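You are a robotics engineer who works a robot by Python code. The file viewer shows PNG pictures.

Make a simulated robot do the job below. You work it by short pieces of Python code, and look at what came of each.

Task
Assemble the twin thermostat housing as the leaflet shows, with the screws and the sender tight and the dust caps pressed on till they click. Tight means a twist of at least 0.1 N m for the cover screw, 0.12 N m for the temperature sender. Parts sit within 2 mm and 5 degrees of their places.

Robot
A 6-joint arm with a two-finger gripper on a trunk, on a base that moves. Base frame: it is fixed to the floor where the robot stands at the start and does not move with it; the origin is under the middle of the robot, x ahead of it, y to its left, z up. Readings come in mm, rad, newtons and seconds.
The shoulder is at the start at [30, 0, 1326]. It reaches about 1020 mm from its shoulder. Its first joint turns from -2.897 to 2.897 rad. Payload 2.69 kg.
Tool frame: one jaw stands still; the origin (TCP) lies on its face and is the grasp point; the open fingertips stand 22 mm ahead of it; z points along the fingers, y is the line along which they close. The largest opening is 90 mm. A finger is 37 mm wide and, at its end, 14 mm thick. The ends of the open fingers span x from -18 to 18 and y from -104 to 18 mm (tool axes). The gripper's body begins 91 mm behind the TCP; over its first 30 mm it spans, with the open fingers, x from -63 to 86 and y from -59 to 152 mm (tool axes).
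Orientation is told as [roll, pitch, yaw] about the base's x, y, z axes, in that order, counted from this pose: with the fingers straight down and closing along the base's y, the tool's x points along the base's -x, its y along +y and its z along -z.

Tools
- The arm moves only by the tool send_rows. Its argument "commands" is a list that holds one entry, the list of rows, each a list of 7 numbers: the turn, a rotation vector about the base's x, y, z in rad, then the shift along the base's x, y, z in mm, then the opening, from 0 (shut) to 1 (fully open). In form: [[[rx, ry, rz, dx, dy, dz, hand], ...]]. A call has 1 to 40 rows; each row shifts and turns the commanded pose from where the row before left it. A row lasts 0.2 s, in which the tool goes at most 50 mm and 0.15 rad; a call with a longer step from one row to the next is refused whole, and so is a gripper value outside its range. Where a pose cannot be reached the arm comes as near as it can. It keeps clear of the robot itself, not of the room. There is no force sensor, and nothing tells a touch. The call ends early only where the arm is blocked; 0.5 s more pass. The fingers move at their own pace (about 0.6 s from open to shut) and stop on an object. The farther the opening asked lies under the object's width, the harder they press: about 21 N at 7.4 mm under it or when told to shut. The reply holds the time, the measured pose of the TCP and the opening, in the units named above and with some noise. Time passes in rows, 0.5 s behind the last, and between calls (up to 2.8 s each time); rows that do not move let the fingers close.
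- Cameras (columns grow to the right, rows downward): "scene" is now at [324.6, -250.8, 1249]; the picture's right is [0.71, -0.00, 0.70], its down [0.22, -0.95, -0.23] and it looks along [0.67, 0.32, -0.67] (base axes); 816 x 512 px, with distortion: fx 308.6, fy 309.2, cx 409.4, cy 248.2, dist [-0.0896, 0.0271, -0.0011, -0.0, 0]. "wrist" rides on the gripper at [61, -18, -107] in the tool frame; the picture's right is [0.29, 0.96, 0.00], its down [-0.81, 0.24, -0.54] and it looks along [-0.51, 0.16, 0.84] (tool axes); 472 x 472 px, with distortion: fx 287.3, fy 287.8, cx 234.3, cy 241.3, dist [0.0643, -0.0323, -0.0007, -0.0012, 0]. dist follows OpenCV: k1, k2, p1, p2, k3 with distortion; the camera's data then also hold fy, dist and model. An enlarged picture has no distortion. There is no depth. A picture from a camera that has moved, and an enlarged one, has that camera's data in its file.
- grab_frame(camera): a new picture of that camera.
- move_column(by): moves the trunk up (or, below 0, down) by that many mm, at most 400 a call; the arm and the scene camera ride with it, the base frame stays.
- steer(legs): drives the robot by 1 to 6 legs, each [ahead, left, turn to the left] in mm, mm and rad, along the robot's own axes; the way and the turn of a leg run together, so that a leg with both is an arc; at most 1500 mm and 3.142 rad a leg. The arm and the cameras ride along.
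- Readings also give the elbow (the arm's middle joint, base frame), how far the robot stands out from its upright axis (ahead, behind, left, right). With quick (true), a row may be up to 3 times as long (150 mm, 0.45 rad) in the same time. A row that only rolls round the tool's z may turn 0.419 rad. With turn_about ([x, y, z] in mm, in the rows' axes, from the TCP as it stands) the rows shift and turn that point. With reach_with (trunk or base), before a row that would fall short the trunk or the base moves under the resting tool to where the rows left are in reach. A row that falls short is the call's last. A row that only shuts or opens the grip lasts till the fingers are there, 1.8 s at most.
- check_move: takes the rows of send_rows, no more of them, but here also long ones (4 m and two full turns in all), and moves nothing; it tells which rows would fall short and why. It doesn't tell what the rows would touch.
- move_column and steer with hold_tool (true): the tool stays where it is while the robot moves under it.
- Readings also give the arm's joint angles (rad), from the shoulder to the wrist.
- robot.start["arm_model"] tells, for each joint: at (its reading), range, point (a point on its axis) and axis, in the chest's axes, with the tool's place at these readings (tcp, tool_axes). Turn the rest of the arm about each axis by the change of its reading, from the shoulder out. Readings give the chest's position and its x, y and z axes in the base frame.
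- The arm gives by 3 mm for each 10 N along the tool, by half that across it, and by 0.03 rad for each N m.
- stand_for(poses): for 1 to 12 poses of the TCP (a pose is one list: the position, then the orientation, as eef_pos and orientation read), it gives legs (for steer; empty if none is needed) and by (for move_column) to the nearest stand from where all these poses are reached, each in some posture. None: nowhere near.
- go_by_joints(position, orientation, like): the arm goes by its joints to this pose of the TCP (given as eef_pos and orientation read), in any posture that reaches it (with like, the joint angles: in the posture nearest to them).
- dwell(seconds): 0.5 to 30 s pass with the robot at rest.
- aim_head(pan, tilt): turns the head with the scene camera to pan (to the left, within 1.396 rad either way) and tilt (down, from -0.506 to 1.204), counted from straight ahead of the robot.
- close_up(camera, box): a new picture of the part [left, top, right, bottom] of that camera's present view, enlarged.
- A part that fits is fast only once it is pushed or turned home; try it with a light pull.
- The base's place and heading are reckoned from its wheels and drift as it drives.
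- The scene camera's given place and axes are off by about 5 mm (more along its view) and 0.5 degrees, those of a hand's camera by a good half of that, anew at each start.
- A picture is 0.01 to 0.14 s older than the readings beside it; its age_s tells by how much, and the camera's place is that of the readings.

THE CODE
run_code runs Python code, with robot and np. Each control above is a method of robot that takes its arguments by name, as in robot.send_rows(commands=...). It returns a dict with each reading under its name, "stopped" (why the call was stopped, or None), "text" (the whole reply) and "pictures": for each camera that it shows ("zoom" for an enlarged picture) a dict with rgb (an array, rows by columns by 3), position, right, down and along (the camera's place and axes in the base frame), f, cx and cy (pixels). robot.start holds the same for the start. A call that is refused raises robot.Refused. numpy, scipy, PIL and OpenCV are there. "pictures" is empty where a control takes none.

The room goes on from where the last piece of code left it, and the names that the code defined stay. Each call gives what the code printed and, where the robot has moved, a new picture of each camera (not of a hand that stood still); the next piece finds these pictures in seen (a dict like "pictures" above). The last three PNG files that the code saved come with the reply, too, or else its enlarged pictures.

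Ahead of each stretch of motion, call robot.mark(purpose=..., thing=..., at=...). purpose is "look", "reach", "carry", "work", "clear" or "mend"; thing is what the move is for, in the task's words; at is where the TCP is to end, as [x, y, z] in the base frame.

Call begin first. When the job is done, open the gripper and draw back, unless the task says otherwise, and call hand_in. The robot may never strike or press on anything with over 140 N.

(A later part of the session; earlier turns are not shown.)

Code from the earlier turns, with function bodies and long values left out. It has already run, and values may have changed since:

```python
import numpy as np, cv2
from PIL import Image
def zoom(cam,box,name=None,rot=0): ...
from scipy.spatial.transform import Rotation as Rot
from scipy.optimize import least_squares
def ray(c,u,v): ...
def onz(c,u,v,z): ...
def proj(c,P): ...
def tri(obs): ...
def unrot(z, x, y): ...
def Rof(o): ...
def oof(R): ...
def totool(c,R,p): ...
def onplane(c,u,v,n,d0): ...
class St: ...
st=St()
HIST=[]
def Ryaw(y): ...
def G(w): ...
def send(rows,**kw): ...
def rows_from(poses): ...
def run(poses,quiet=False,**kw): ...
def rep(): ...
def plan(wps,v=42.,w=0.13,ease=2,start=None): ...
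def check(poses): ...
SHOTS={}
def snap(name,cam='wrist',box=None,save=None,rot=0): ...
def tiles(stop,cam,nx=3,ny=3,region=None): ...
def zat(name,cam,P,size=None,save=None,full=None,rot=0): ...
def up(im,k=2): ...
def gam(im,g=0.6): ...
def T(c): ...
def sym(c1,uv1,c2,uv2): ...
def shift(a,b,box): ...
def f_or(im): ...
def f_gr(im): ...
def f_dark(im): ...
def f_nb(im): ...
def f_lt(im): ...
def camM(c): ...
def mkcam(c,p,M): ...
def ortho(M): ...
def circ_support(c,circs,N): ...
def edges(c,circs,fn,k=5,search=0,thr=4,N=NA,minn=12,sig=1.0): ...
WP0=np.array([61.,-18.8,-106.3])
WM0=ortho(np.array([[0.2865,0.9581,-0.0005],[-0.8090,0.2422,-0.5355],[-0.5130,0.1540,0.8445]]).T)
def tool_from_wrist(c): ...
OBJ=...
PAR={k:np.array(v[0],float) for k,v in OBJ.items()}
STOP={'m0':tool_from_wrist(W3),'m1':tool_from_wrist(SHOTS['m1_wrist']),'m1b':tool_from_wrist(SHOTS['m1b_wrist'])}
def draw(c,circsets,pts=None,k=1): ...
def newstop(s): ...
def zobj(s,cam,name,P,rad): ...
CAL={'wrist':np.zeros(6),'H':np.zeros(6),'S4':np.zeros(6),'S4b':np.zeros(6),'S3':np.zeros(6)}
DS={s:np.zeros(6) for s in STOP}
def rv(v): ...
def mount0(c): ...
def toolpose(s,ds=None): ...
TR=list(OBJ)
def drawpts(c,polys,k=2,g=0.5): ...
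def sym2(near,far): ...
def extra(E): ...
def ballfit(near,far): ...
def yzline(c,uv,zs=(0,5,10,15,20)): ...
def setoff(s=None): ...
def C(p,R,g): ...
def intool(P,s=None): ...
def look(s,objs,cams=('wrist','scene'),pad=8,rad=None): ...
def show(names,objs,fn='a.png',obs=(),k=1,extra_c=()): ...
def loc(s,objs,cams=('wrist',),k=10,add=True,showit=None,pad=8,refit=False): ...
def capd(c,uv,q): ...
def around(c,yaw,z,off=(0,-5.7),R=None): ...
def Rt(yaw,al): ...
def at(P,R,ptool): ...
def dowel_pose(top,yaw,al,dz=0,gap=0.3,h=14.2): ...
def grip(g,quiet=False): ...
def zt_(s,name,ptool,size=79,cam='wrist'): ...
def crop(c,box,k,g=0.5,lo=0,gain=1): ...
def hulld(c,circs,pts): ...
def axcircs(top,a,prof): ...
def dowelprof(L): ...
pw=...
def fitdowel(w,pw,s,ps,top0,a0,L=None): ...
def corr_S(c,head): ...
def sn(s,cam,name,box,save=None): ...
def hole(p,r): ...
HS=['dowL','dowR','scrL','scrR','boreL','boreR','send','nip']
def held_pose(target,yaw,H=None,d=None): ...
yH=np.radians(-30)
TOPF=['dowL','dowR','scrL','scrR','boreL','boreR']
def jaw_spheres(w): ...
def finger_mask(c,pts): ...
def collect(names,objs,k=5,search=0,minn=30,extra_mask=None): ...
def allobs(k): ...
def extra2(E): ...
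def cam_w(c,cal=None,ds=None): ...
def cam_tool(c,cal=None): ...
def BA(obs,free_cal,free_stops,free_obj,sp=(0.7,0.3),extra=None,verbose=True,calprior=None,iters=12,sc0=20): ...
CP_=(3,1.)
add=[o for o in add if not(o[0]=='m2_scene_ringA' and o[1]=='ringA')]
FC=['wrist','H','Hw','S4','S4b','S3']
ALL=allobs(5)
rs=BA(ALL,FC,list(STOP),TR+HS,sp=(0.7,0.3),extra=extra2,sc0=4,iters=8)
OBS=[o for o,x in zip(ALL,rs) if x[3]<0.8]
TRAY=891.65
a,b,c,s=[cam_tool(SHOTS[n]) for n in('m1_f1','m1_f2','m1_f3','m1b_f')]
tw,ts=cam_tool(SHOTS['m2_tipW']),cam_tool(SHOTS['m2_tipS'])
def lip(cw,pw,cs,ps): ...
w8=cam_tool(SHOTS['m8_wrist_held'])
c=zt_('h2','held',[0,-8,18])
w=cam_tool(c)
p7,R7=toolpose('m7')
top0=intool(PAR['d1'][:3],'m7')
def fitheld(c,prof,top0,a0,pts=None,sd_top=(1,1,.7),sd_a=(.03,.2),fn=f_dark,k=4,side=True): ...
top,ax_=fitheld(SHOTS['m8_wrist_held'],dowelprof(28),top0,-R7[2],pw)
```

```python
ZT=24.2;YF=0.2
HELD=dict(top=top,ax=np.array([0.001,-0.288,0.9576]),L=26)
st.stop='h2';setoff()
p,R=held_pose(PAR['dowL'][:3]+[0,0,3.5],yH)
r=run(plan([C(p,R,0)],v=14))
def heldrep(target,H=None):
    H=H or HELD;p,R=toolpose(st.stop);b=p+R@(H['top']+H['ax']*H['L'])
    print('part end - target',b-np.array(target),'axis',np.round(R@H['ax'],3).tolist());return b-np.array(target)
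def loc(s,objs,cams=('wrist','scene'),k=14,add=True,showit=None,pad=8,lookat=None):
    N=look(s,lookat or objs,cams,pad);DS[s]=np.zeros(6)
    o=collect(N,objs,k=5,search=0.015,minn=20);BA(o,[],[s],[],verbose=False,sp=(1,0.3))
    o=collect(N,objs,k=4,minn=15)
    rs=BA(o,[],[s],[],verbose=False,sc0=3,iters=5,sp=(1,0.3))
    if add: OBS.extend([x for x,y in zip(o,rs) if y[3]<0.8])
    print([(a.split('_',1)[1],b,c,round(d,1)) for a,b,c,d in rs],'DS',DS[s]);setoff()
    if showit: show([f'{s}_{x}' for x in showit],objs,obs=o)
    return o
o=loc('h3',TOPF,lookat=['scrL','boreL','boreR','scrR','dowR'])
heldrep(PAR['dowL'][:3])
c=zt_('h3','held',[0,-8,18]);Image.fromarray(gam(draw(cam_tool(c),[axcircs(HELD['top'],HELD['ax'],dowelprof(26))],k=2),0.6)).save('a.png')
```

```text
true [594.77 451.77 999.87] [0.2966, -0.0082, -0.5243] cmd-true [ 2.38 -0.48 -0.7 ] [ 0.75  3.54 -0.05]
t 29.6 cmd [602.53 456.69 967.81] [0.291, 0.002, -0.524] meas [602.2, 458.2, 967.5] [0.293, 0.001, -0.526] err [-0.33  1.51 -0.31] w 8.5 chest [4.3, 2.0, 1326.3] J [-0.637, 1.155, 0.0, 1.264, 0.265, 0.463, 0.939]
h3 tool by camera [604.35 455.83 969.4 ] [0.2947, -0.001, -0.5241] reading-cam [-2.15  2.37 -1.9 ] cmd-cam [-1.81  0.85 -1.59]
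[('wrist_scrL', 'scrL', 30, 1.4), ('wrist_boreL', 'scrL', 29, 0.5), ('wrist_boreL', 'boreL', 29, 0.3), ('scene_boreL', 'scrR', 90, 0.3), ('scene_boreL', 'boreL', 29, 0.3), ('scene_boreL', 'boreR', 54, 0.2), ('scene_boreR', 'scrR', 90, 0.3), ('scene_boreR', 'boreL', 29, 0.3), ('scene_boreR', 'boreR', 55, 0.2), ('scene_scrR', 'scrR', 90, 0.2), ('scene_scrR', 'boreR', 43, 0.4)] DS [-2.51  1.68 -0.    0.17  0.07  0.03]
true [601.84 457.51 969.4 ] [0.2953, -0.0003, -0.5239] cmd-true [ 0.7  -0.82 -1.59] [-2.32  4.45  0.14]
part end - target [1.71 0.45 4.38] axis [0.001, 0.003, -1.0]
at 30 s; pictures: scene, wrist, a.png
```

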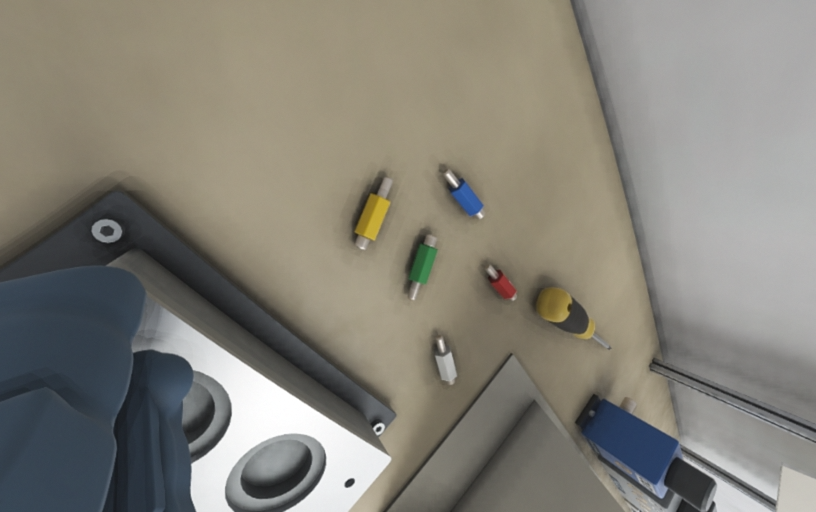

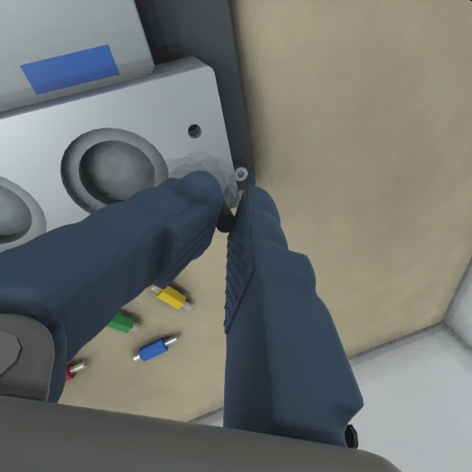

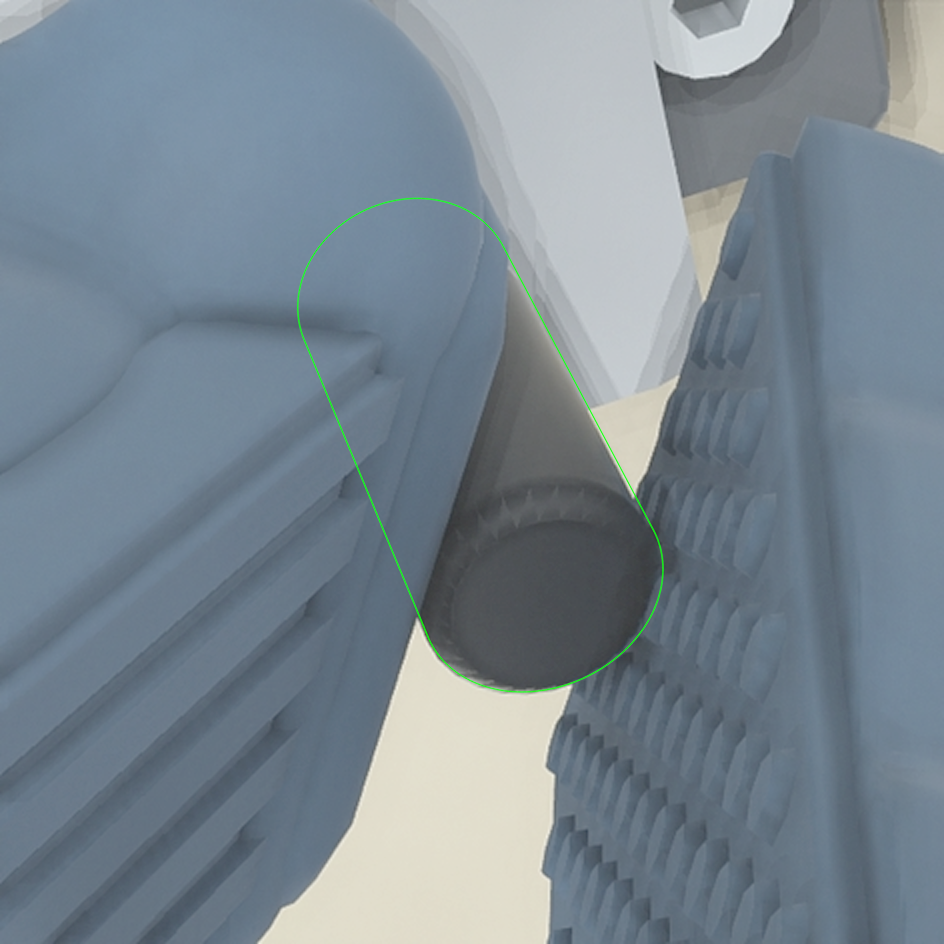

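```python
N=[n for n in SHOTS if n.startswith('h3_') and 'held' not in n and 'dist' not in SHOTS[n]]
OBS=[x for x in OBS if not x[0].startswith('h3_')]
o=collect(N,TOPF,k=8,minn=15);rs=BA(o,[],['h3'],[],sc0=8,iters=7,sp=(1,0.3));o=collect(N,TOPF,k=4,minn=15);rs=BA(o,[],['h3'],[],sc0=3,iters=5,sp=(1,0.3))
print([(a.split('_',1)[1],b,c,round(d,1)) for a,b,c,d in rs]);OBS+=o
show(['h3_wrist_scrL','h3_wrist_boreL','h3_wrist_boreR'],TOPF,obs=o)
HELD['ax']=np.array([0.001,-0.295,0.9555]);setoff();heldrep(PAR['dowL'][:3])
```

```text
s h3 [-2.54  1.69 -0.03  0.13  0.07  0.07] +- [0.07 0.06 0.12 0.18 0.29 0.1 ]
s h3 [-2.54  1.68 -0.03  0.12  0.07  0.07] +- [0.07 0.06 0.12 0.18 0.29 0.09]
[('wrist_scrL', 'scrL', 88, 0.2), ('wrist_boreL', 'scrL', 55, 0.2), ('wrist_boreL', 'boreL', 49, 0.3), ('scene_boreL', 'scrR', 90, 0.3), ('scene_boreL', 'boreL', 29, 0.2), ('scene_boreL', 'boreR', 54, 0.2), ('scene_boreR', 'scrR', 90, 0.2), ('scene_boreR', 'boreL', 29, 0.3), ('scene_boreR', 'boreR', 55, 0.2), ('scene_scrR', 'scrR', 90, 0.3), ('scene_scrR', 'boreR', 43, 0.5)]
Traceback (most recent call last):
  File "code54", line 6, in <module>
    show(['h3_wrist_scrL','h3_wrist_boreL','h3_wrist_boreR'],TOPF,obs=o)
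    ~~~~^^^^^^^^^^^^^^^^^^^^^^^^^^^^^^^^^^^^^^^^^^^^^^^^^^^^^^^^^^^^^^^^
  File "code32", line 24, in show
    c=cam_w(SHOTS[n]);pts=[p for o in obs if o[0]==n for p in o[2][::2]]
            ~~~~~^^^
KeyError: 'h3_wrist_boreR'
at 30 s; pictures: none, as the robot has not moved
```

```python
HELD['ax']=np.array([0.001,-0.295,0.9555]);setoff();e=heldrep(PAR['dowL'][:3])
def loc(s,objs,cams=('wrist','scene'),add=True,showit=None,pad=8,lookat=None,verbose=False):
    prev=st.stop;pp,pR=toolpose(prev);pc=SHOTS[prev+'_wrist']['cp']
    N=look(s,lookat or objs,cams,pad);best=None
    for init in (np.zeros(6),np.r_[(pp+st.p-pc-STOP[s][0]),0,0,0] if np.linalg.norm(st.p-pc)<60 else None):
        if init is None or np.linalg.norm(init)>8: continue
        DS[s]=init.copy()
        o=collect(N,objs,k=5,search=0.025,minn=20)
        if not o: continue
        BA(o,[],[s],[],verbose=False,sp=(1,0.3),iters=9)
        o=collect(N,objs,k=7,minn=15);BA(o,[],[s],[],verbose=False,sc0=6,iters=6,sp=(1,0.3))
        o=collect(N,objs,k=4,minn=15);rs=BA(o,[],[s],[],verbose=False,sc0=2,iters=4,sp=(1,0.3))
        sc=sum(x[2] for x in rs if x[3]<0.7)
        if best is None or sc>best[0]: best=(sc,DS[s].copy(),o,rs)
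        if all(x[3]<0.8 for x in rs) and len(rs)>2: break
    sc,DS[s],o,rs=best
    if add: OBS.extend([x for x,y in zip(o,rs) if y[3]<0.8])
    print('good pts',sc,'in',sum(x[3]<0.7 for x in rs),'poor',[(a.split('_',1)[1],b,c,round(d,1)) for a,b,c,d in rs if d>=0.7],'DS',DS[s]);setoff()
    if showit: show([f'{s}_{x}' for x in showit if f'{s}_{x}' in SHOTS],objs,obs=o)
    return o
def newstop(s):
    w=snap(s+'_wrist','wrist');c=snap(s+'_scene','scene');w['stop']=c['stop']=s;c['head']='H';STOP[s]=tool_from_wrist(w);return w,c
def nudge(d,g=None,v=5,R=None,ease=0):
    return run(plan([(st.p+np.array(d,float),st.R if R is None else R,st.g if g is None else g)],v=v,ease=ease))
nudge([-e[0],-e[1],-2.8])
o=loc('h4',TOPF,lookat=['scrL','boreL','boreR'])
heldrep(PAR['dowL'][:3]);Image.fromarray(np.zeros((2,2,3),np.uint8)).save('z.png')
```

```text
true [601.81 457.52 969.37] [0.2951, -0.0003, -0.5237] cmd-true [ 0.72 -0.83 -1.56] [-2.11  4.41 -0.05]
part end - target [1.59 0.29 4.35] axis [-0.003, -0.003, -1.0]
t 30.3 cmd [600.94 456.4  965.01] [0.291, 0.002, -0.524] meas [600.8, 457.0, 964.8] [0.293, 0.001, -0.526] err [-0.14  0.6  -0.21] w 8.5 chest [4.2, 2.0, 1326.3] J [-0.639, 1.157, 0.0, 1.269, 0.267, 0.456, 0.939]
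good pts 540 in 9 poor [] DS [-2.02  1.68  0.35  0.12  0.03 -0.19]
true [600.03 457.79 967.23] [0.2932, 0.0016, -0.5232] cmd-true [ 0.91 -1.39 -2.22] [-1.44  1.78 -0.58]
part end - target [-0.28  0.53  2.21] axis [-0.005, -0.004, -1.0]
at 30 s; pictures: scene, wrist
```

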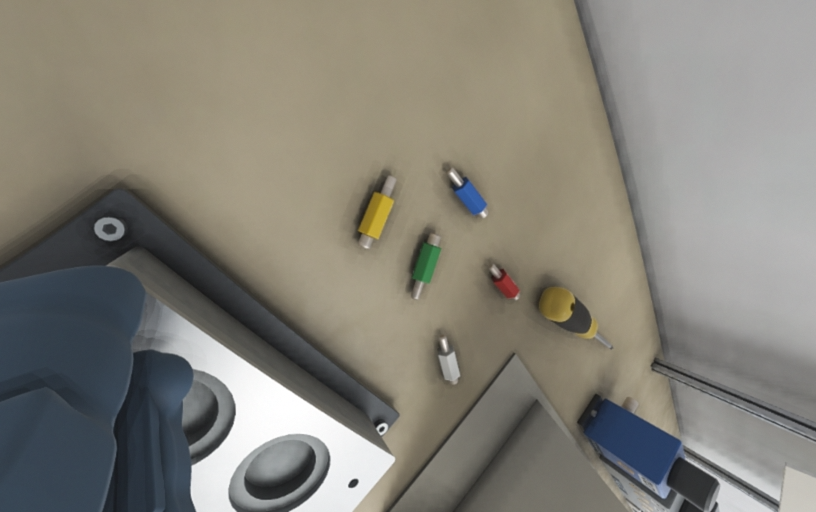

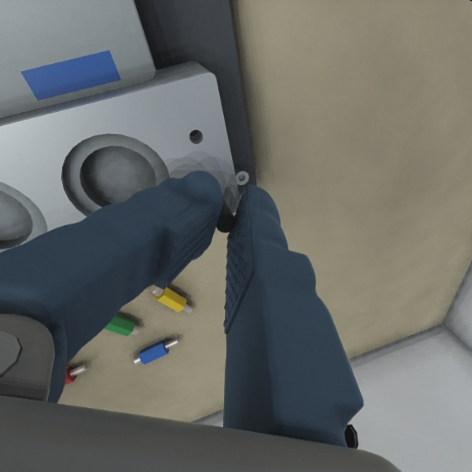

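```python
p1=st.p+[0.2,-0.55,-1.3]
r=run([(p1,st.R,0),(p1+[0,0,-1.7],st.R,0),(p1+[0,0,-3.5],st.R,0)])
o=loc('h5',TOPF,lookat=['scrL','boreL','boreR'])
heldrep(PAR['dowL'][:3])
def heldpic(s,prof,fn='a.png',ctr=(0,-8,18),size=79,k=2,ex=()):
    c=zt_(s,'held',ctr,size);t=cam_tool(c);p,R=toolpose(s)
    sets=[axcircs(HELD['top'],HELD['ax'],prof)]
    for o_ in ex: sets.append([(*((np.array(x[:3])-p)@R),x[3],(R[0],R[1])) for x in OBJ[o_][1](PAR[o_])])
    Image.fromarray(gam(draw(t,sets,k=k),0.7)).save(fn);return c
heldpic('h5',dowelprof(26),ex=['dowL']);
```

```text
t 31.1 cmd [601.14 455.85 960.21] [0.291, 0.002, -0.524] meas [600.8, 456.6, 960.2] [0.294, 0.001, -0.526] err [-0.34  0.75 -0.01] w 8.5 chest [4.2, 1.9, 1326.3] J [-0.637, 1.164, 0.0, 1.271, 0.272, 0.447, 0.93]
good pts 557 in 10 poor [] DS [-1.56  1.97  0.79  0.05  0.03  0.23]
true [599.25 456.13 961.98] [0.294, 0.0004, -0.5237] cmd-true [ 1.89 -0.28 -1.77] [-1.57  3.22 -0.1 ]
part end - target [-1.01 -1.12 -3.03] axis [-0.004, -0.004, -1.0]
at 31 s; pictures: scene, wrist, a.png
```

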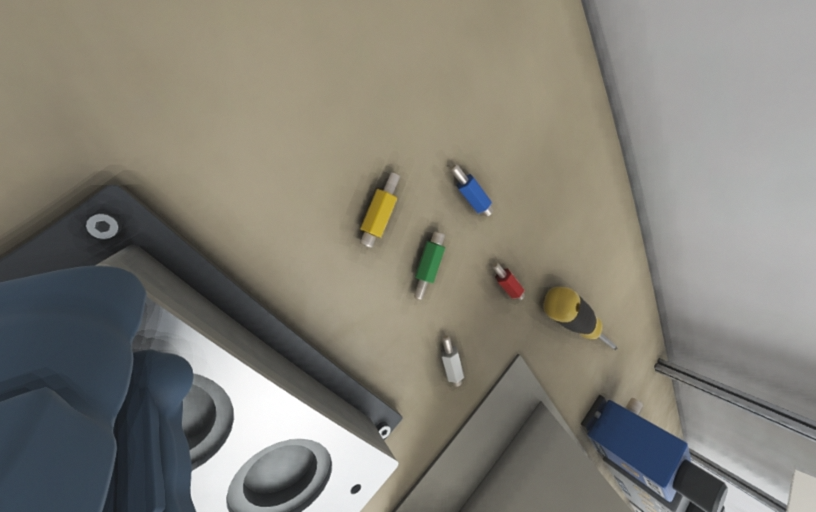

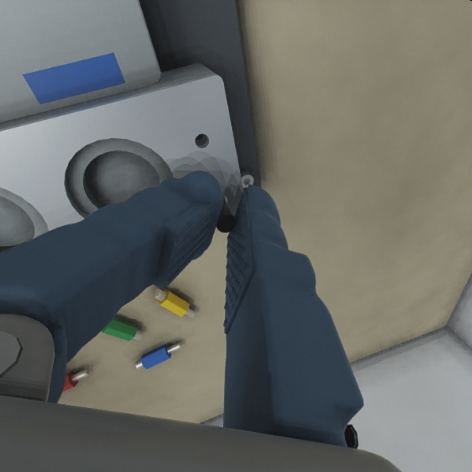

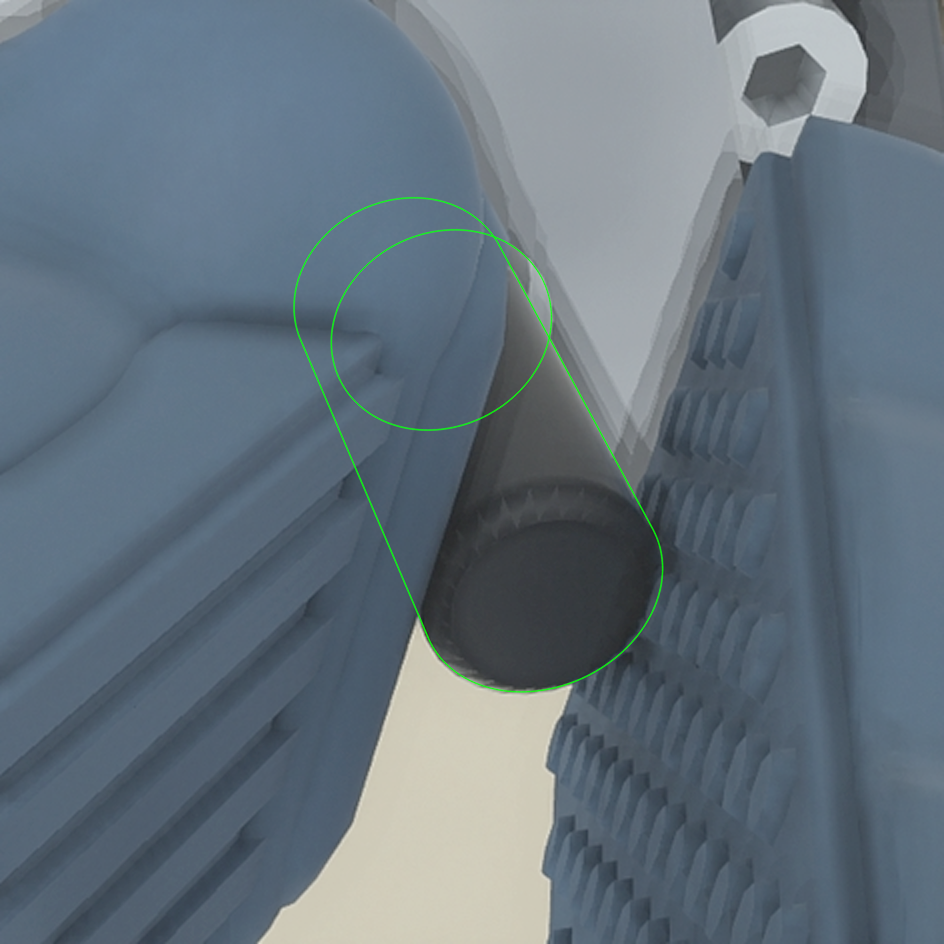

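```python
HELD['L']=22
p1=st.p+[0.9,1.0,0]
r=run([(p1,st.R,0),(p1+[0,0,-1.2],st.R,0),(p1+[0,0,-2.5],st.R,0)])
o=loc('h6',TOPF,lookat=['scrL','boreL','boreR'])
heldrep(PAR['dowL'][:3]);heldpic('h6',dowelprof(22),ex=['dowL']);
```

```text
t 32.0 cmd [602.04 456.85 957.71] [0.291, 0.002, -0.524] meas [601.5, 459.7, 958.8] [0.293, 0.001, -0.526] err [-0.54  2.85  1.09] w 8.5 chest [4.3, 1.9, 1326.3] J [-0.639, 1.173, 0.0, 1.257, 0.269, 0.452, 0.935]
good pts 550 in 10 poor [] DS [-1.79  0.96  0.41  0.02  0.02  0.34]
true [600.69 458.28 959.87] [0.2941, 0.001, -0.5242] cmd-true [ 1.35 -1.43 -2.16] [-1.93  2.74  0.45]
part end - target [ 0.43  1.06 -1.15] axis [-0.004, -0.004, -1.0]
at 32 s; pictures: scene, wrist, a.png
```

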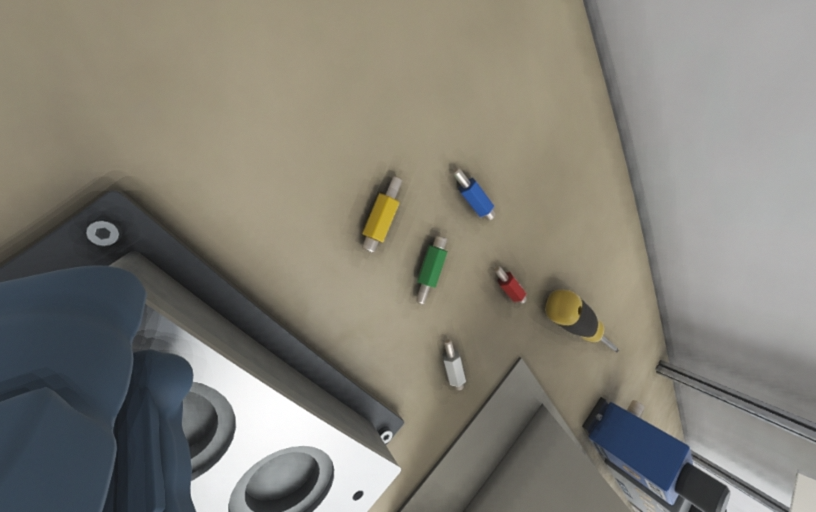

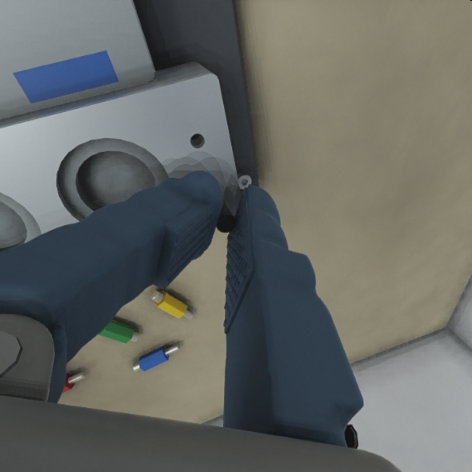

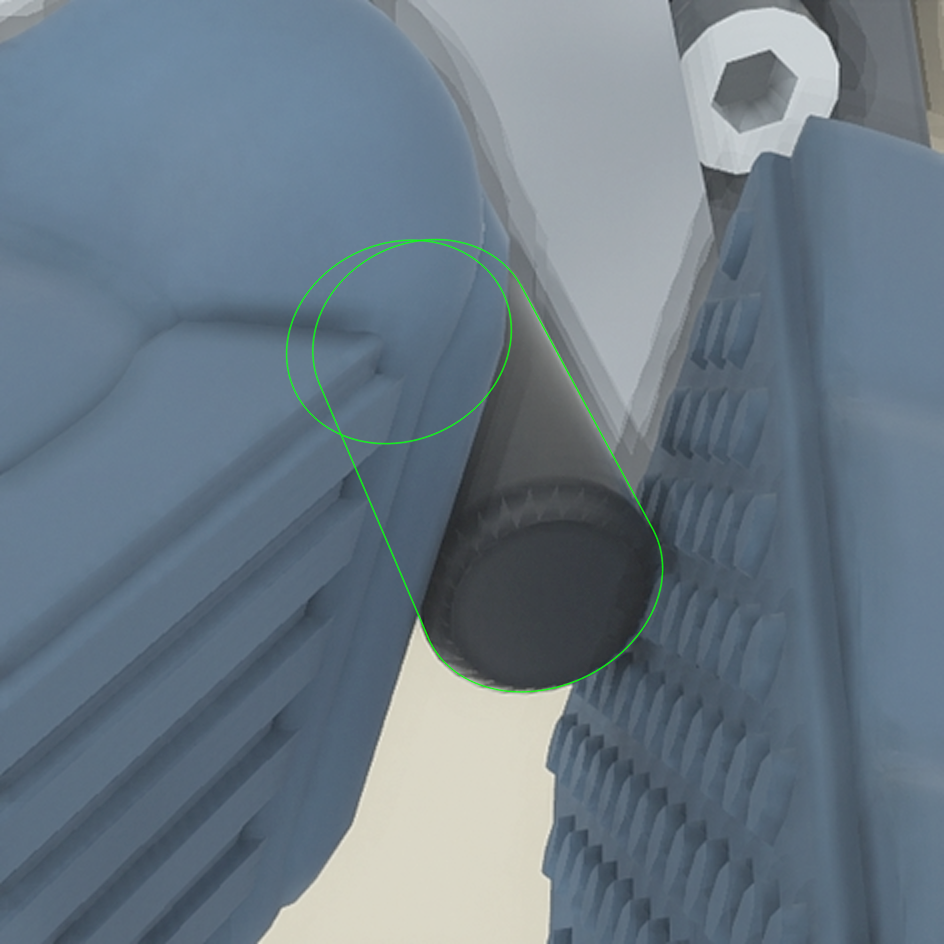

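```python
Jh=np.array([h[3]['joint angles'] for h in HIST]+[robot.start['joint angles']]);print(Jh.round(3).tolist())
qs=np.linspace(0.0012,0.005,20000)
for j in(0,1,3,4,5,6):
    v=np.unique(Jh[:,j]);sc=np.abs(np.exp(2j*np.pi*v[None,:]/qs[:,None]).mean(1));i=np.argsort(-sc)[:1];print(j,len(v),qs[i].round(6).tolist(),sc[i])
tot=sum(np.abs(np.exp(2j*np.pi*np.unique(Jh[:,j])[None,:]/qs[:,None]).mean(1)) for j in(0,1,3,4,5,6))/6
i=np.argsort(-tot)[:5];print(qs[i].round(6).tolist(),tot[i])
```

```text
[[0.7, 0.853, 0.0, 1.731, 0.003, 0.555, -1.487], [0.574, 0.967, 0.0, 1.665, 0.0, 0.51, -2.149], [0.574, 1.056, 0.0, 1.63, 0.012, 0.454, -2.149], [0.576, 1.096, 0.0, 1.606, 0.007, 0.435, -2.145], [0.569, 1.094, 0.0, 1.609, 0.005, 0.435, -1.534], [0.572, 1.264, 0.0, 1.218, 0.012, 1.018, -1.539], [0.572, 1.264, 0.0, 1.216, 0.012, 1.019, -1.539], [0.571, 1.18, 0.0, 1.267, 0.012, 1.054, -1.539], [-0.386, 0.77, 0.0, 1.93, 0.726, 0.422, -0.279], [-0.639, 1.077, 0.0, 1.339, 0.248, 0.457, 0.955], [-0.637, 1.155, 0.0, 1.264, 0.265, 0.463, 0.939], [-0.639, 1.157, 0.0, 1.269, 0.267, 0.456, 0.939], [-0.637, 1.164, 0.0, 1.271, 0.272, 0.447, 0.93], [-0.639, 1.173, 0.0, 1.257, 0.269, 0.452, 0.935], [1.03, 0.461, 0.0, 2.091, 0.0, 0.588, -1.03]]
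0 10 [0.002259] [0.75]
1 14 [0.002343] [0.66]
3 15 [0.002328] [0.59]
4 11 [0.001746] [0.77]
5 14 [0.001211] [0.54]
6 11 [0.004271] [0.84]
[0.001745, 0.002342, 0.002342, 0.002342, 0.002341] [0.6  0.6  0.6  0.6  0.59]
at 32 s; pictures: none, as the robot has not moved
```

```python
AM=robot.start['arm_model'];JI=[0,1,3,4,5,6];Q=np.radians(0.1)
AX=np.array(AM['axis'])[JI];AX/=np.linalg.norm(AX,axis=1)[:,None];PT=np.array(AM['point'])[JI];AT=np.array(AM['at'])[JI]
TCP0=np.array(AM['tcp']);TR0=ortho(np.array(AM['tool_axes']).T)
def FK(q):
    R=np.eye(3);t=np.zeros(3)
    for a,p,d in zip(AX,PT,q-AT):
        r=rv(a*d);t=t+R@(p-r@p);R=R@r
    return R@TCP0+t,R@TR0
def JAC(q):
    p,R=FK(q);J=np.zeros((6,6))
    for i in range(6):
        d=np.zeros(6);d[i]=1e-5;p2,R2=FK(q+d);J[:3,i]=(p2-p)/1e-5;J[3:,i]=Rot.from_matrix(R2@R.T).as_rotvec()/1e-5
    return J
def IK(p,R,q):
    q=np.array(q,float)
    for _ in range(20):
        p1,R1=FK(q);e=np.r_[p-p1,Rot.from_matrix(R@R1.T).as_rotvec()]
        dq=np.linalg.solve(JAC(q),e);q+=dq*min(1,0.3/np.abs(dq).max())
        if np.abs(dq).max()<1e-7: break
    return q
for cp,cR,g,r_ in HIST:
    qr=np.round(np.array(r_['joint angles'])[JI]/Q)*Q
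    Cp=np.array(r_['chest position']);CR=ortho(np.array(r_['chest axes']).T)
    p,R=FK(qr)
    print('read-FK',np.array(r_['eef_pos'])-(Cp+CR@p),'| IK-read steps rigid',(IK(cp-[1.6,-3.9,1326.5],cR,qr)-qr)/Q,'flex',(IK(CR.T@(cp-Cp),CR.T@cR,qr)-qr)/Q)
```

```text
read-FK [ 3.53 -1.45 -1.95] | IK-read steps rigid [ -2.37   9.88 -10.35  -1.45   2.94   3.04] flex [ -1.15   7.37 -10.43  -1.17   3.56   1.6 ]
read-FK [ 1.57 -1.69 -1.45] | IK-read steps rigid [ -0.35  10.33 -11.8    0.96   2.89   1.43] flex [ 2.    5.44 -7.67  1.3   1.5  -1.2 ]
read-FK [ 0.89 -2.62 -2.68] | IK-read steps rigid [ -1.62  10.35 -12.08  -5.53   1.45   4.52] flex [ 0.62  5.12 -7.24 -5.28 -0.41  2.06]
read-FK [ 1.88 -2.01 -0.25] | IK-read steps rigid [ -2.47  12.66 -11.61  -2.46   0.68   2.3 ] flex [  0.74   9.35 -12.07  -2.05   2.93  -1.28]
read-FK [ 2.31 -1.42 -1.61] | IK-read steps rigid [ -2.56  12.22 -11.41  -6.13   0.1    7.16] flex [ -0.76   9.07 -10.47  -5.71   0.45   4.99]
read-FK [ 2.2  -1.04 -3.  ] | IK-read steps rigid [ -1.82  14.5  -20.74  -0.1    9.62   0.69] flex [  0.55   9.52 -14.33  -0.89   5.85  -1.21]
read-FK [ 1.44 -1.62 -3.17] | IK-read steps rigid [ -1.82  14.5  -19.74  -0.1    8.62   0.69] flex [  0.58   9.18 -12.67  -0.92   4.45  -1.22]
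read-FK [ 1.45 -2.11 -2.12] | IK-read steps rigid [ -0.81  13.76 -17.61  -0.23   6.23   0.92] flex [  1.53   8.95 -11.67  -1.03   2.81  -0.95]
read-FK [ 0.93 -1.82 -1.38] | IK-read steps rigid [  1.43   7.3  -12.62  -9.64   6.34   9.55] flex [ 5.37  0.94 -2.61 -2.57  3.16 -2.12]
read-FK [ 1.83 -1.97 -1.84] | IK-read steps rigid [  1.37  13.07 -22.21   1.21  13.51  -0.7 ] flex [ 4.06  4.11 -7.1   6.44  5.69 -8.94]
read-FK [ 1.95 -0.61 -1.55] | IK-read steps rigid [  0.28  12.27 -20.63  -3.67  12.21   4.43] flex [ 3.01  2.66 -4.05  2.3   3.6  -4.62]
read-FK [ 2.56 -1.7  -1.62] | IK-read steps rigid [  0.66  12.57 -21.02  -3.04  12.32   3.11] flex [ 3.44  3.11 -4.73  3.01  3.86 -6.07]
read-FK [ 2.84 -0.27 -1.2 ] | IK-read steps rigid [  0.13  13.67 -24.39  -4.43  14.77   5.9 ] flex [ 2.86  4.33 -8.24  1.59  6.35 -3.21]
read-FK [ 2.3   0.48 -0.61] | IK-read steps rigid [  0.9   13.05 -21.79  -3.06  12.72   3.82] flex [ 3.56  3.56 -5.28  3.    4.08 -5.3 ]
at 32 s; pictures: none, as the robot has not moved
```

```python
HELD['L']=20
p1=np.array([601.46,456.2,st.p[2]-0.5])
r=run([(p1,st.R,0),(p1+[0,0,-1.5],st.R,0),(p1+[0,0,-3.0],st.R,0)])
o=loc('h7',TOPF,lookat=['scrL','boreL','boreR'])
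heldrep(PAR['dowL'][:3]);heldpic('h7',dowelprof(20),ex=['dowL']);
```

```text
t 32.9 cmd [601.46 456.2  954.21] [0.291, 0.002, -0.524] meas [601.3, 457.0, 955.7] [0.294, -0.001, -0.526] err [-0.16  0.8   1.49] w 8.5 chest [4.4, 1.7, 1326.3] J [-0.639, 1.176, 0.0, 1.258, 0.269, 0.445, 0.935]
good pts 543 in 10 poor [] DS [-0.51  0.56  0.84  0.    0.01  0.1 ]
true [600.31 457.48 957.34] [0.2939, 0.0002, -0.5237] cmd-true [ 1.15 -1.28 -3.13] [-1.4   3.4  -0.13]
part end - target [ 0.08  0.24 -1.68] axis [-0.004, -0.004, -1.0]
at 33 s; pictures: scene, wrist, a.png
```

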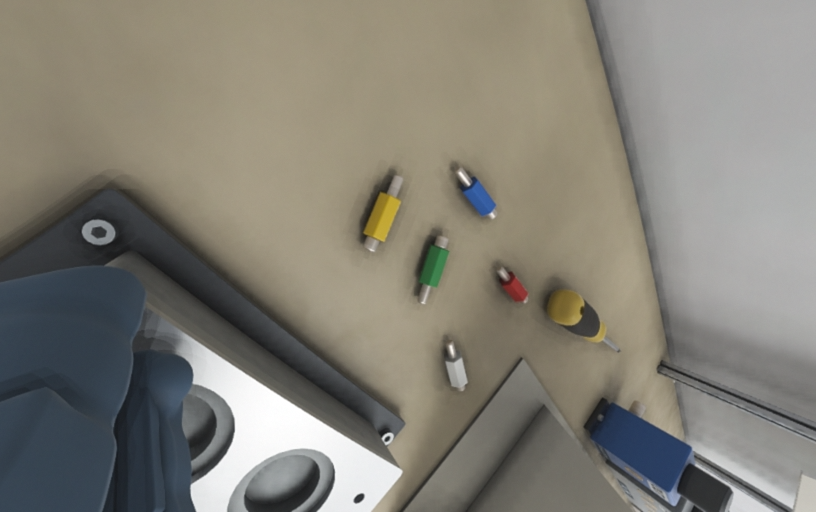

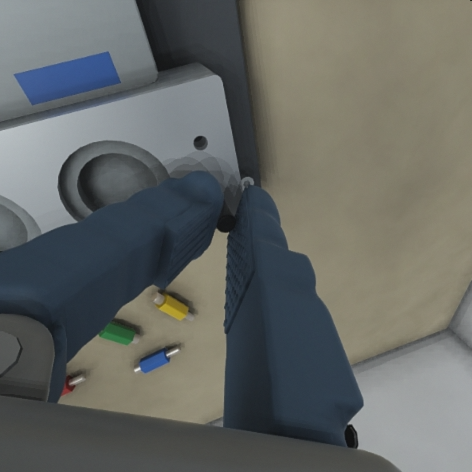

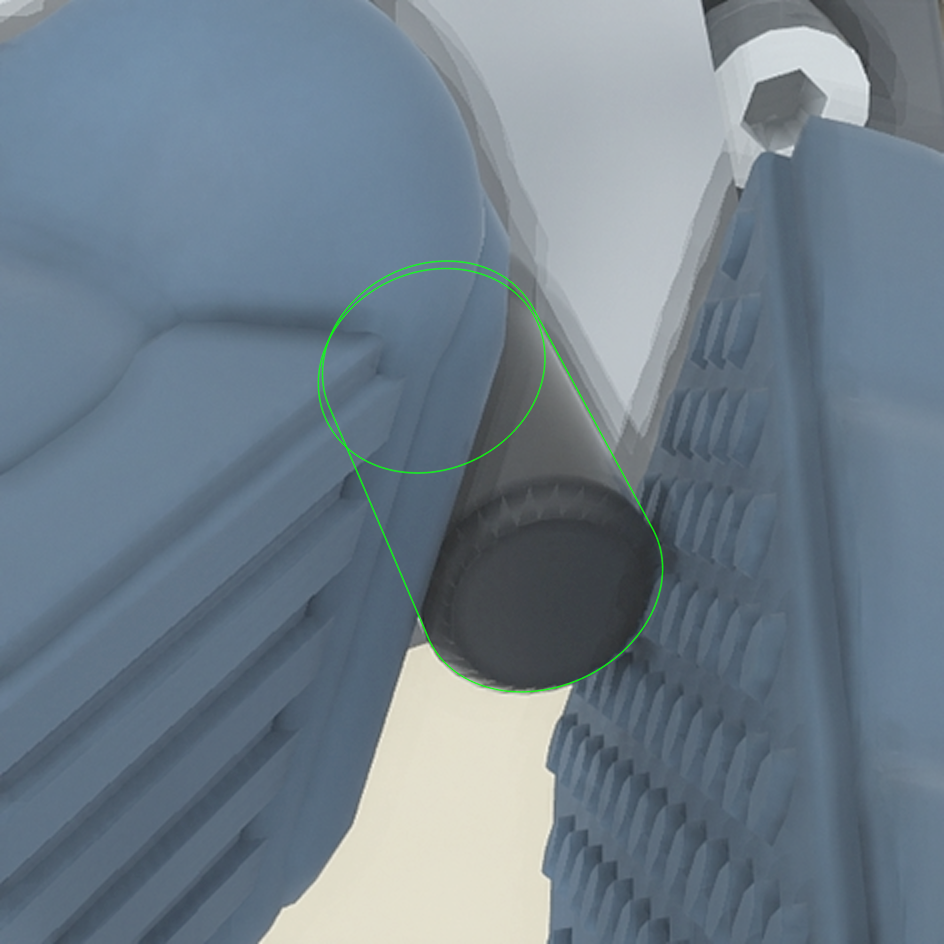

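```python
robot.mark(purpose='work',thing='first dowel pin',at=[600.3,457.3,953.3])
nudge([0,-0.1,-3.5],v=1.8)
o=loc('h8',TOPF,lookat=['scrL','boreL','boreR'])
heldrep(PAR['dowL'][:3]);heldpic('h8',dowelprof(20),ex=['dowL']);
```

```text
t 33.6 cmd [601.46 456.1  950.71] [0.291, 0.002, -0.524] meas [601.4, 457.0, 950.2] [0.294, 0.001, -0.526] err [-0.06  0.9  -0.51] w 8.5 chest [4.1, 1.8, 1326.4] J [-0.639, 1.185, 0.0, 1.255, 0.276, 0.442, 0.929]
good pts 534 in 10 poor [] DS [-0.79  0.67  1.22 -0.22  0.03 -0.06]
true [599.71 457.55 952.84] [0.2951, 0.001, -0.5229] cmd-true [ 1.75 -1.45 -2.14] [-2.82  3.31 -0.87]
part end - target [-0.52  0.36 -6.17] axis [-0.004, -0.003, -1.0]
at 34 s; pictures: scene, wrist, a.png
```

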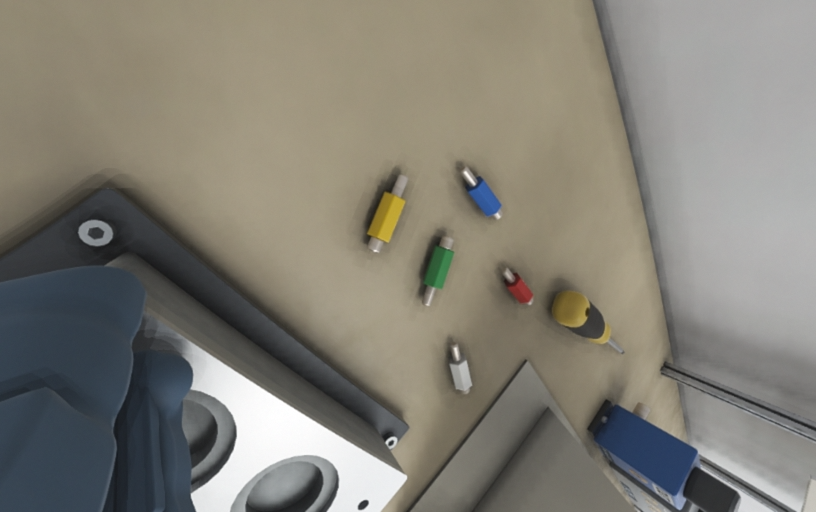

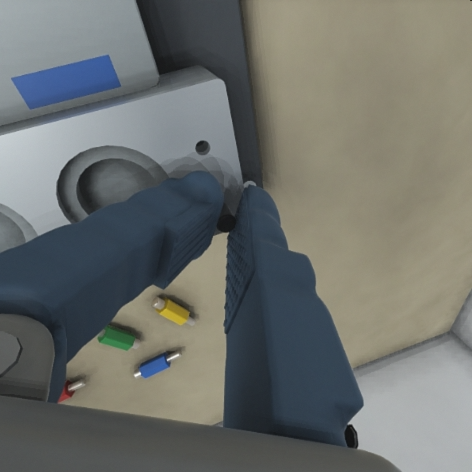

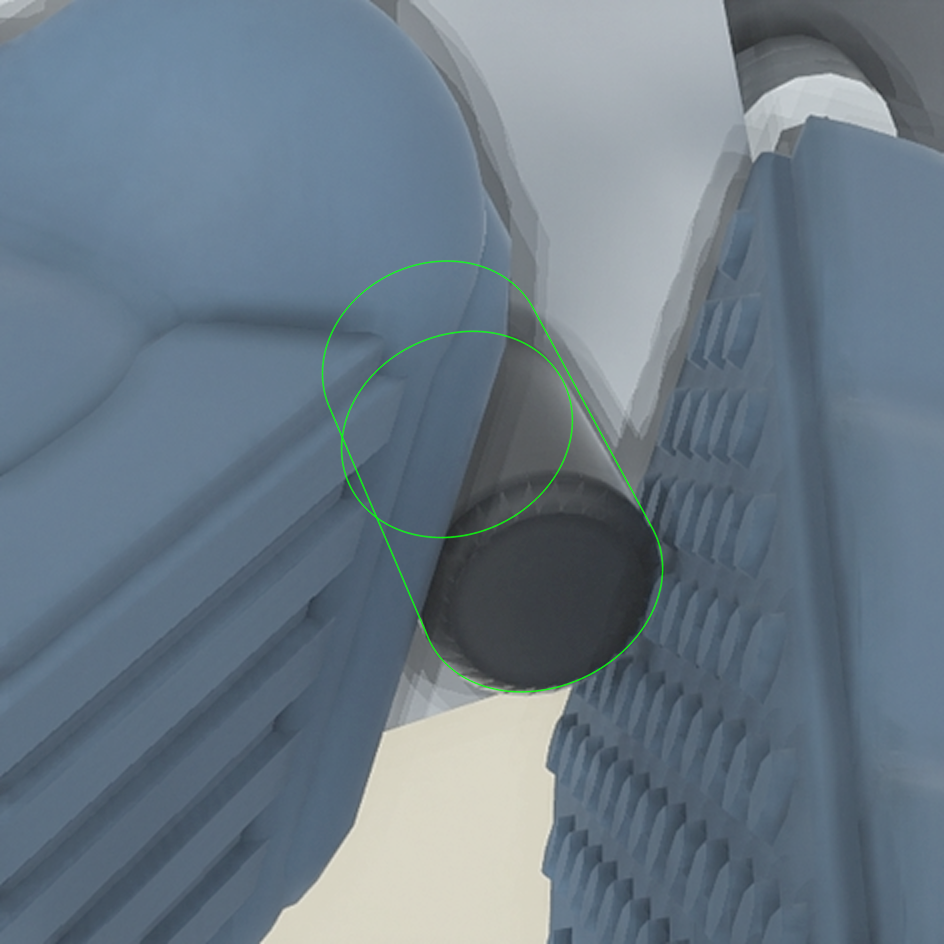

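```python
robot.mark(purpose='clear',thing='first dowel pin',at=[600.3,458,972])
yd=Ryaw(yH)[:,1]
P=[(st.p.copy(),st.R,G(14))]
run(P,quiet=True)
r=run(plan([(st.p+yd*1.0+[0,0,6],st.R,G(14)),(st.p+yd*1.0+[0,0,18],st.R,G(14))],v=10,ease=1))
def dowelobj(p,h): return ([p[0],p[1],p[2]+h,5.,h],lambda q:[(q[0],q[1],q[2],q[3]-0.8),(q[0],q[1],q[2]-0.8,q[3]),(q[0],q[1],q[2]-q[4],q[3]+0.1)],f_dark)
o=loc('h9',[k for k in TOPF if k!='dowL'],lookat=['scrL','boreL','boreR','dowL'])
dl=PAR['dowL']
c=cam_w(SHOTS['h9_wrist_dowL'])
Image.fromarray(gam(draw(c,[[(dl[0],dl[1],dl[2]+h,4.2)] for h in(8,10,14)]+[[tuple(dl)]],k=2),0.6)).save('a.png')
```

```text
t 35.5 cmd [601.96 456.97 968.71] [0.291, 0.002, -0.524] meas [600.8, 458.6, 969.5] [0.296, 0.0, -0.525] err [-1.16  1.63  0.79] w 14.5 chest [4.2, 1.8, 1326.3] J [-0.639, 1.148, 0.0, 1.272, 0.264, 0.459, 0.942]
good pts 563 in 9 poor [] DS [-1.23  1.31  0.46  0.11  0.02 -0.12]
true [600.14 457.8  971.43] [0.2938, 0.0005, -0.5232] cmd-true [ 1.82 -0.83 -2.72] [-1.46  3.04 -0.62]
at 35 s; pictures: scene, wrist, a.png
```

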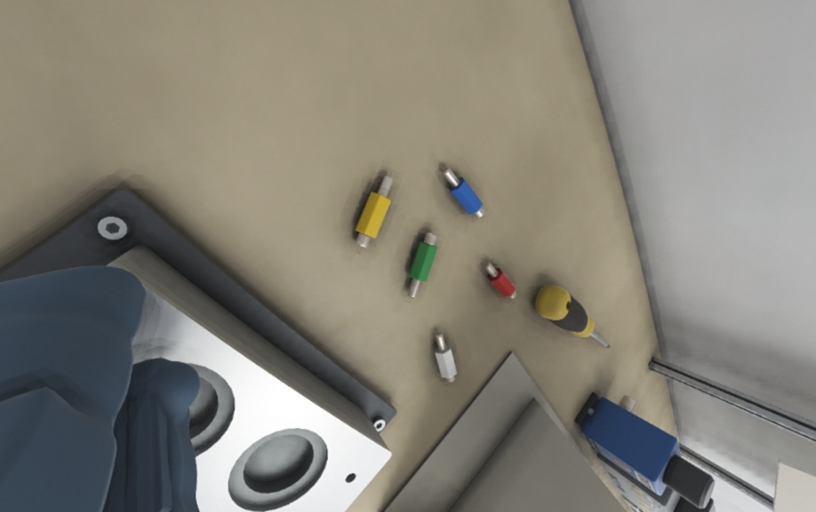

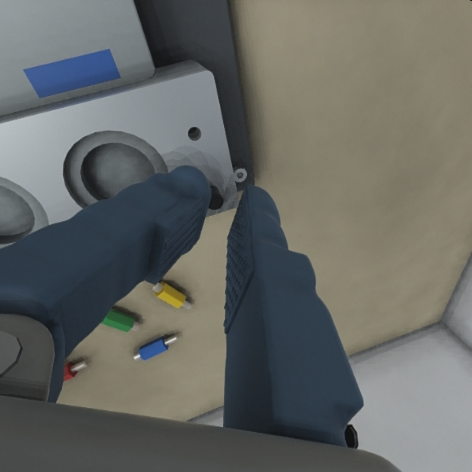

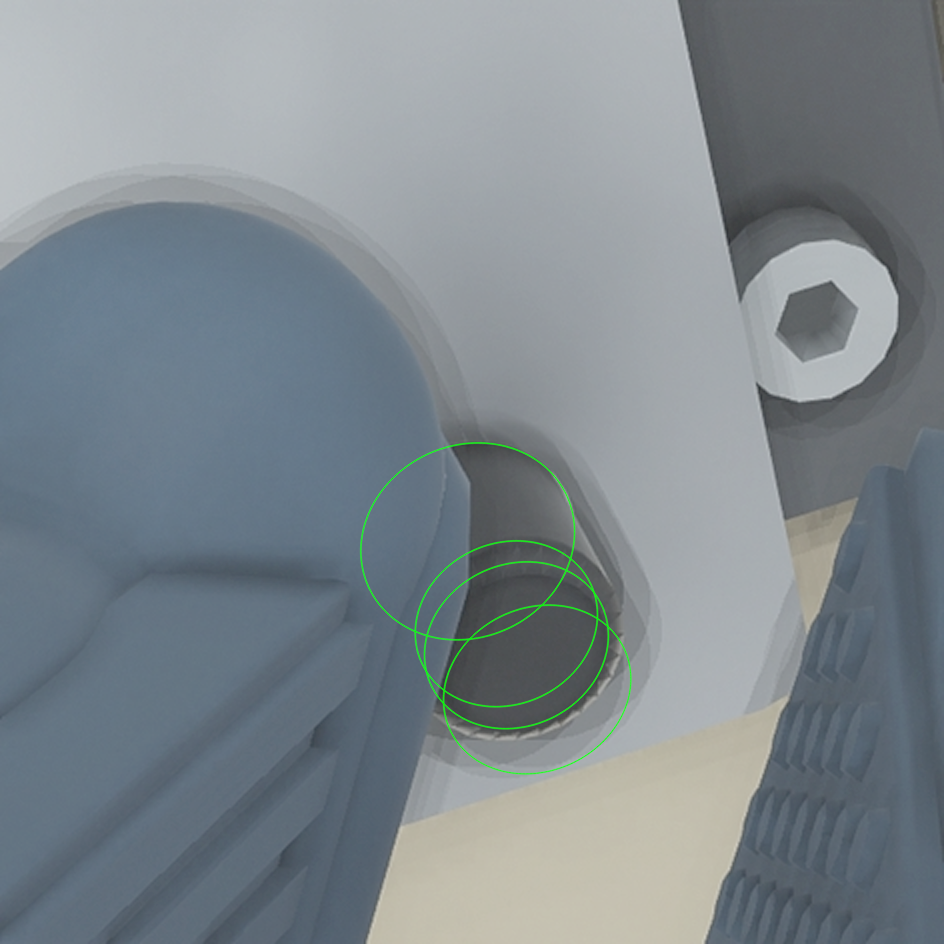

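```python
OBJ['pinL']=dowelobj(PAR['dowL'],10.5);PAR['pinL']=np.array(OBJ['pinL'][0])
def pinheight(k,hole,names):
    o=collect(names,[k],k=6,minn=12);h=PAR[hole]
    BA(o,[],[],[k],verbose=False,sc0=4,iters=6,extra=lambda E:np.r_[(E['o'][k][:2]-h[:2])/0.03,(E['o'][k][3]-5.0)/0.03,(E['o'][k][2]-E['o'][k][4]-h[2])/0.03]);print(k,PAR[k],[(x[0],len(x[2])) for x in o])
pinheight('pinL','dowL',['h9_wrist_dowL'])
Rn=toolpose('h9')[1];topL=PAR['pinL'][:3].copy()
robot.mark(purpose='work',thing='first dowel pin',at=at(topL,Rn,[0,1.5,ZT])[0].tolist())
st.dp=np.array([1.5,-1.1,-2.2])
P=plan([C(*at(topL+[0,0,4],Rn,[0,1.5,ZT]),G(14))],v=8,ease=0)
P+=plan([C(*at(topL+[0,0,-7],Rn,[0,1.5,ZT]),G(14))],v=3,ease=0,start=P[-1])
r=run(P)
TOPF2=[k for k in TOPF if k!='dowL']
o=loc('h10',TOPF2,lookat=['scrL','boreL','boreR'])
p,R=toolpose('h10');print('tip above top face',(p+R@[0,1.5,ZT])-PAR['dowL'][:3])
```

```text
pinL [599.13 455.65 939.54   5.    10.09] [('h9_wrist_dowL', 54)]
t 36.9 cmd [596.42 447.23 953.07] [0.291, 0.002, -0.524] meas [596.2, 449.1, 961.1] [0.299, 0.0, -0.527] err [-0.22  1.87  8.03] w 14.5 chest [2.4, 1.0, 1326.4] J [-0.632, 1.154, 0.0, 1.299, 0.284, 0.429, 0.913]
good pts 600 in 11 poor [] DS [-0.23  1.43  1.24  0.14  0.02  0.22]
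true [595.33 448.26 963.  ] [0.297, -0.0033, -0.5233] cmd-true [ 1.09 -1.03 -9.92] [-2.29  7.93 -0.52]
tip above top face [ 0.52 -0.05 10.84]
at 37 s; pictures: scene, wrist, 293_zoom.png, 294_zoom.png, 295_zoom.png
```

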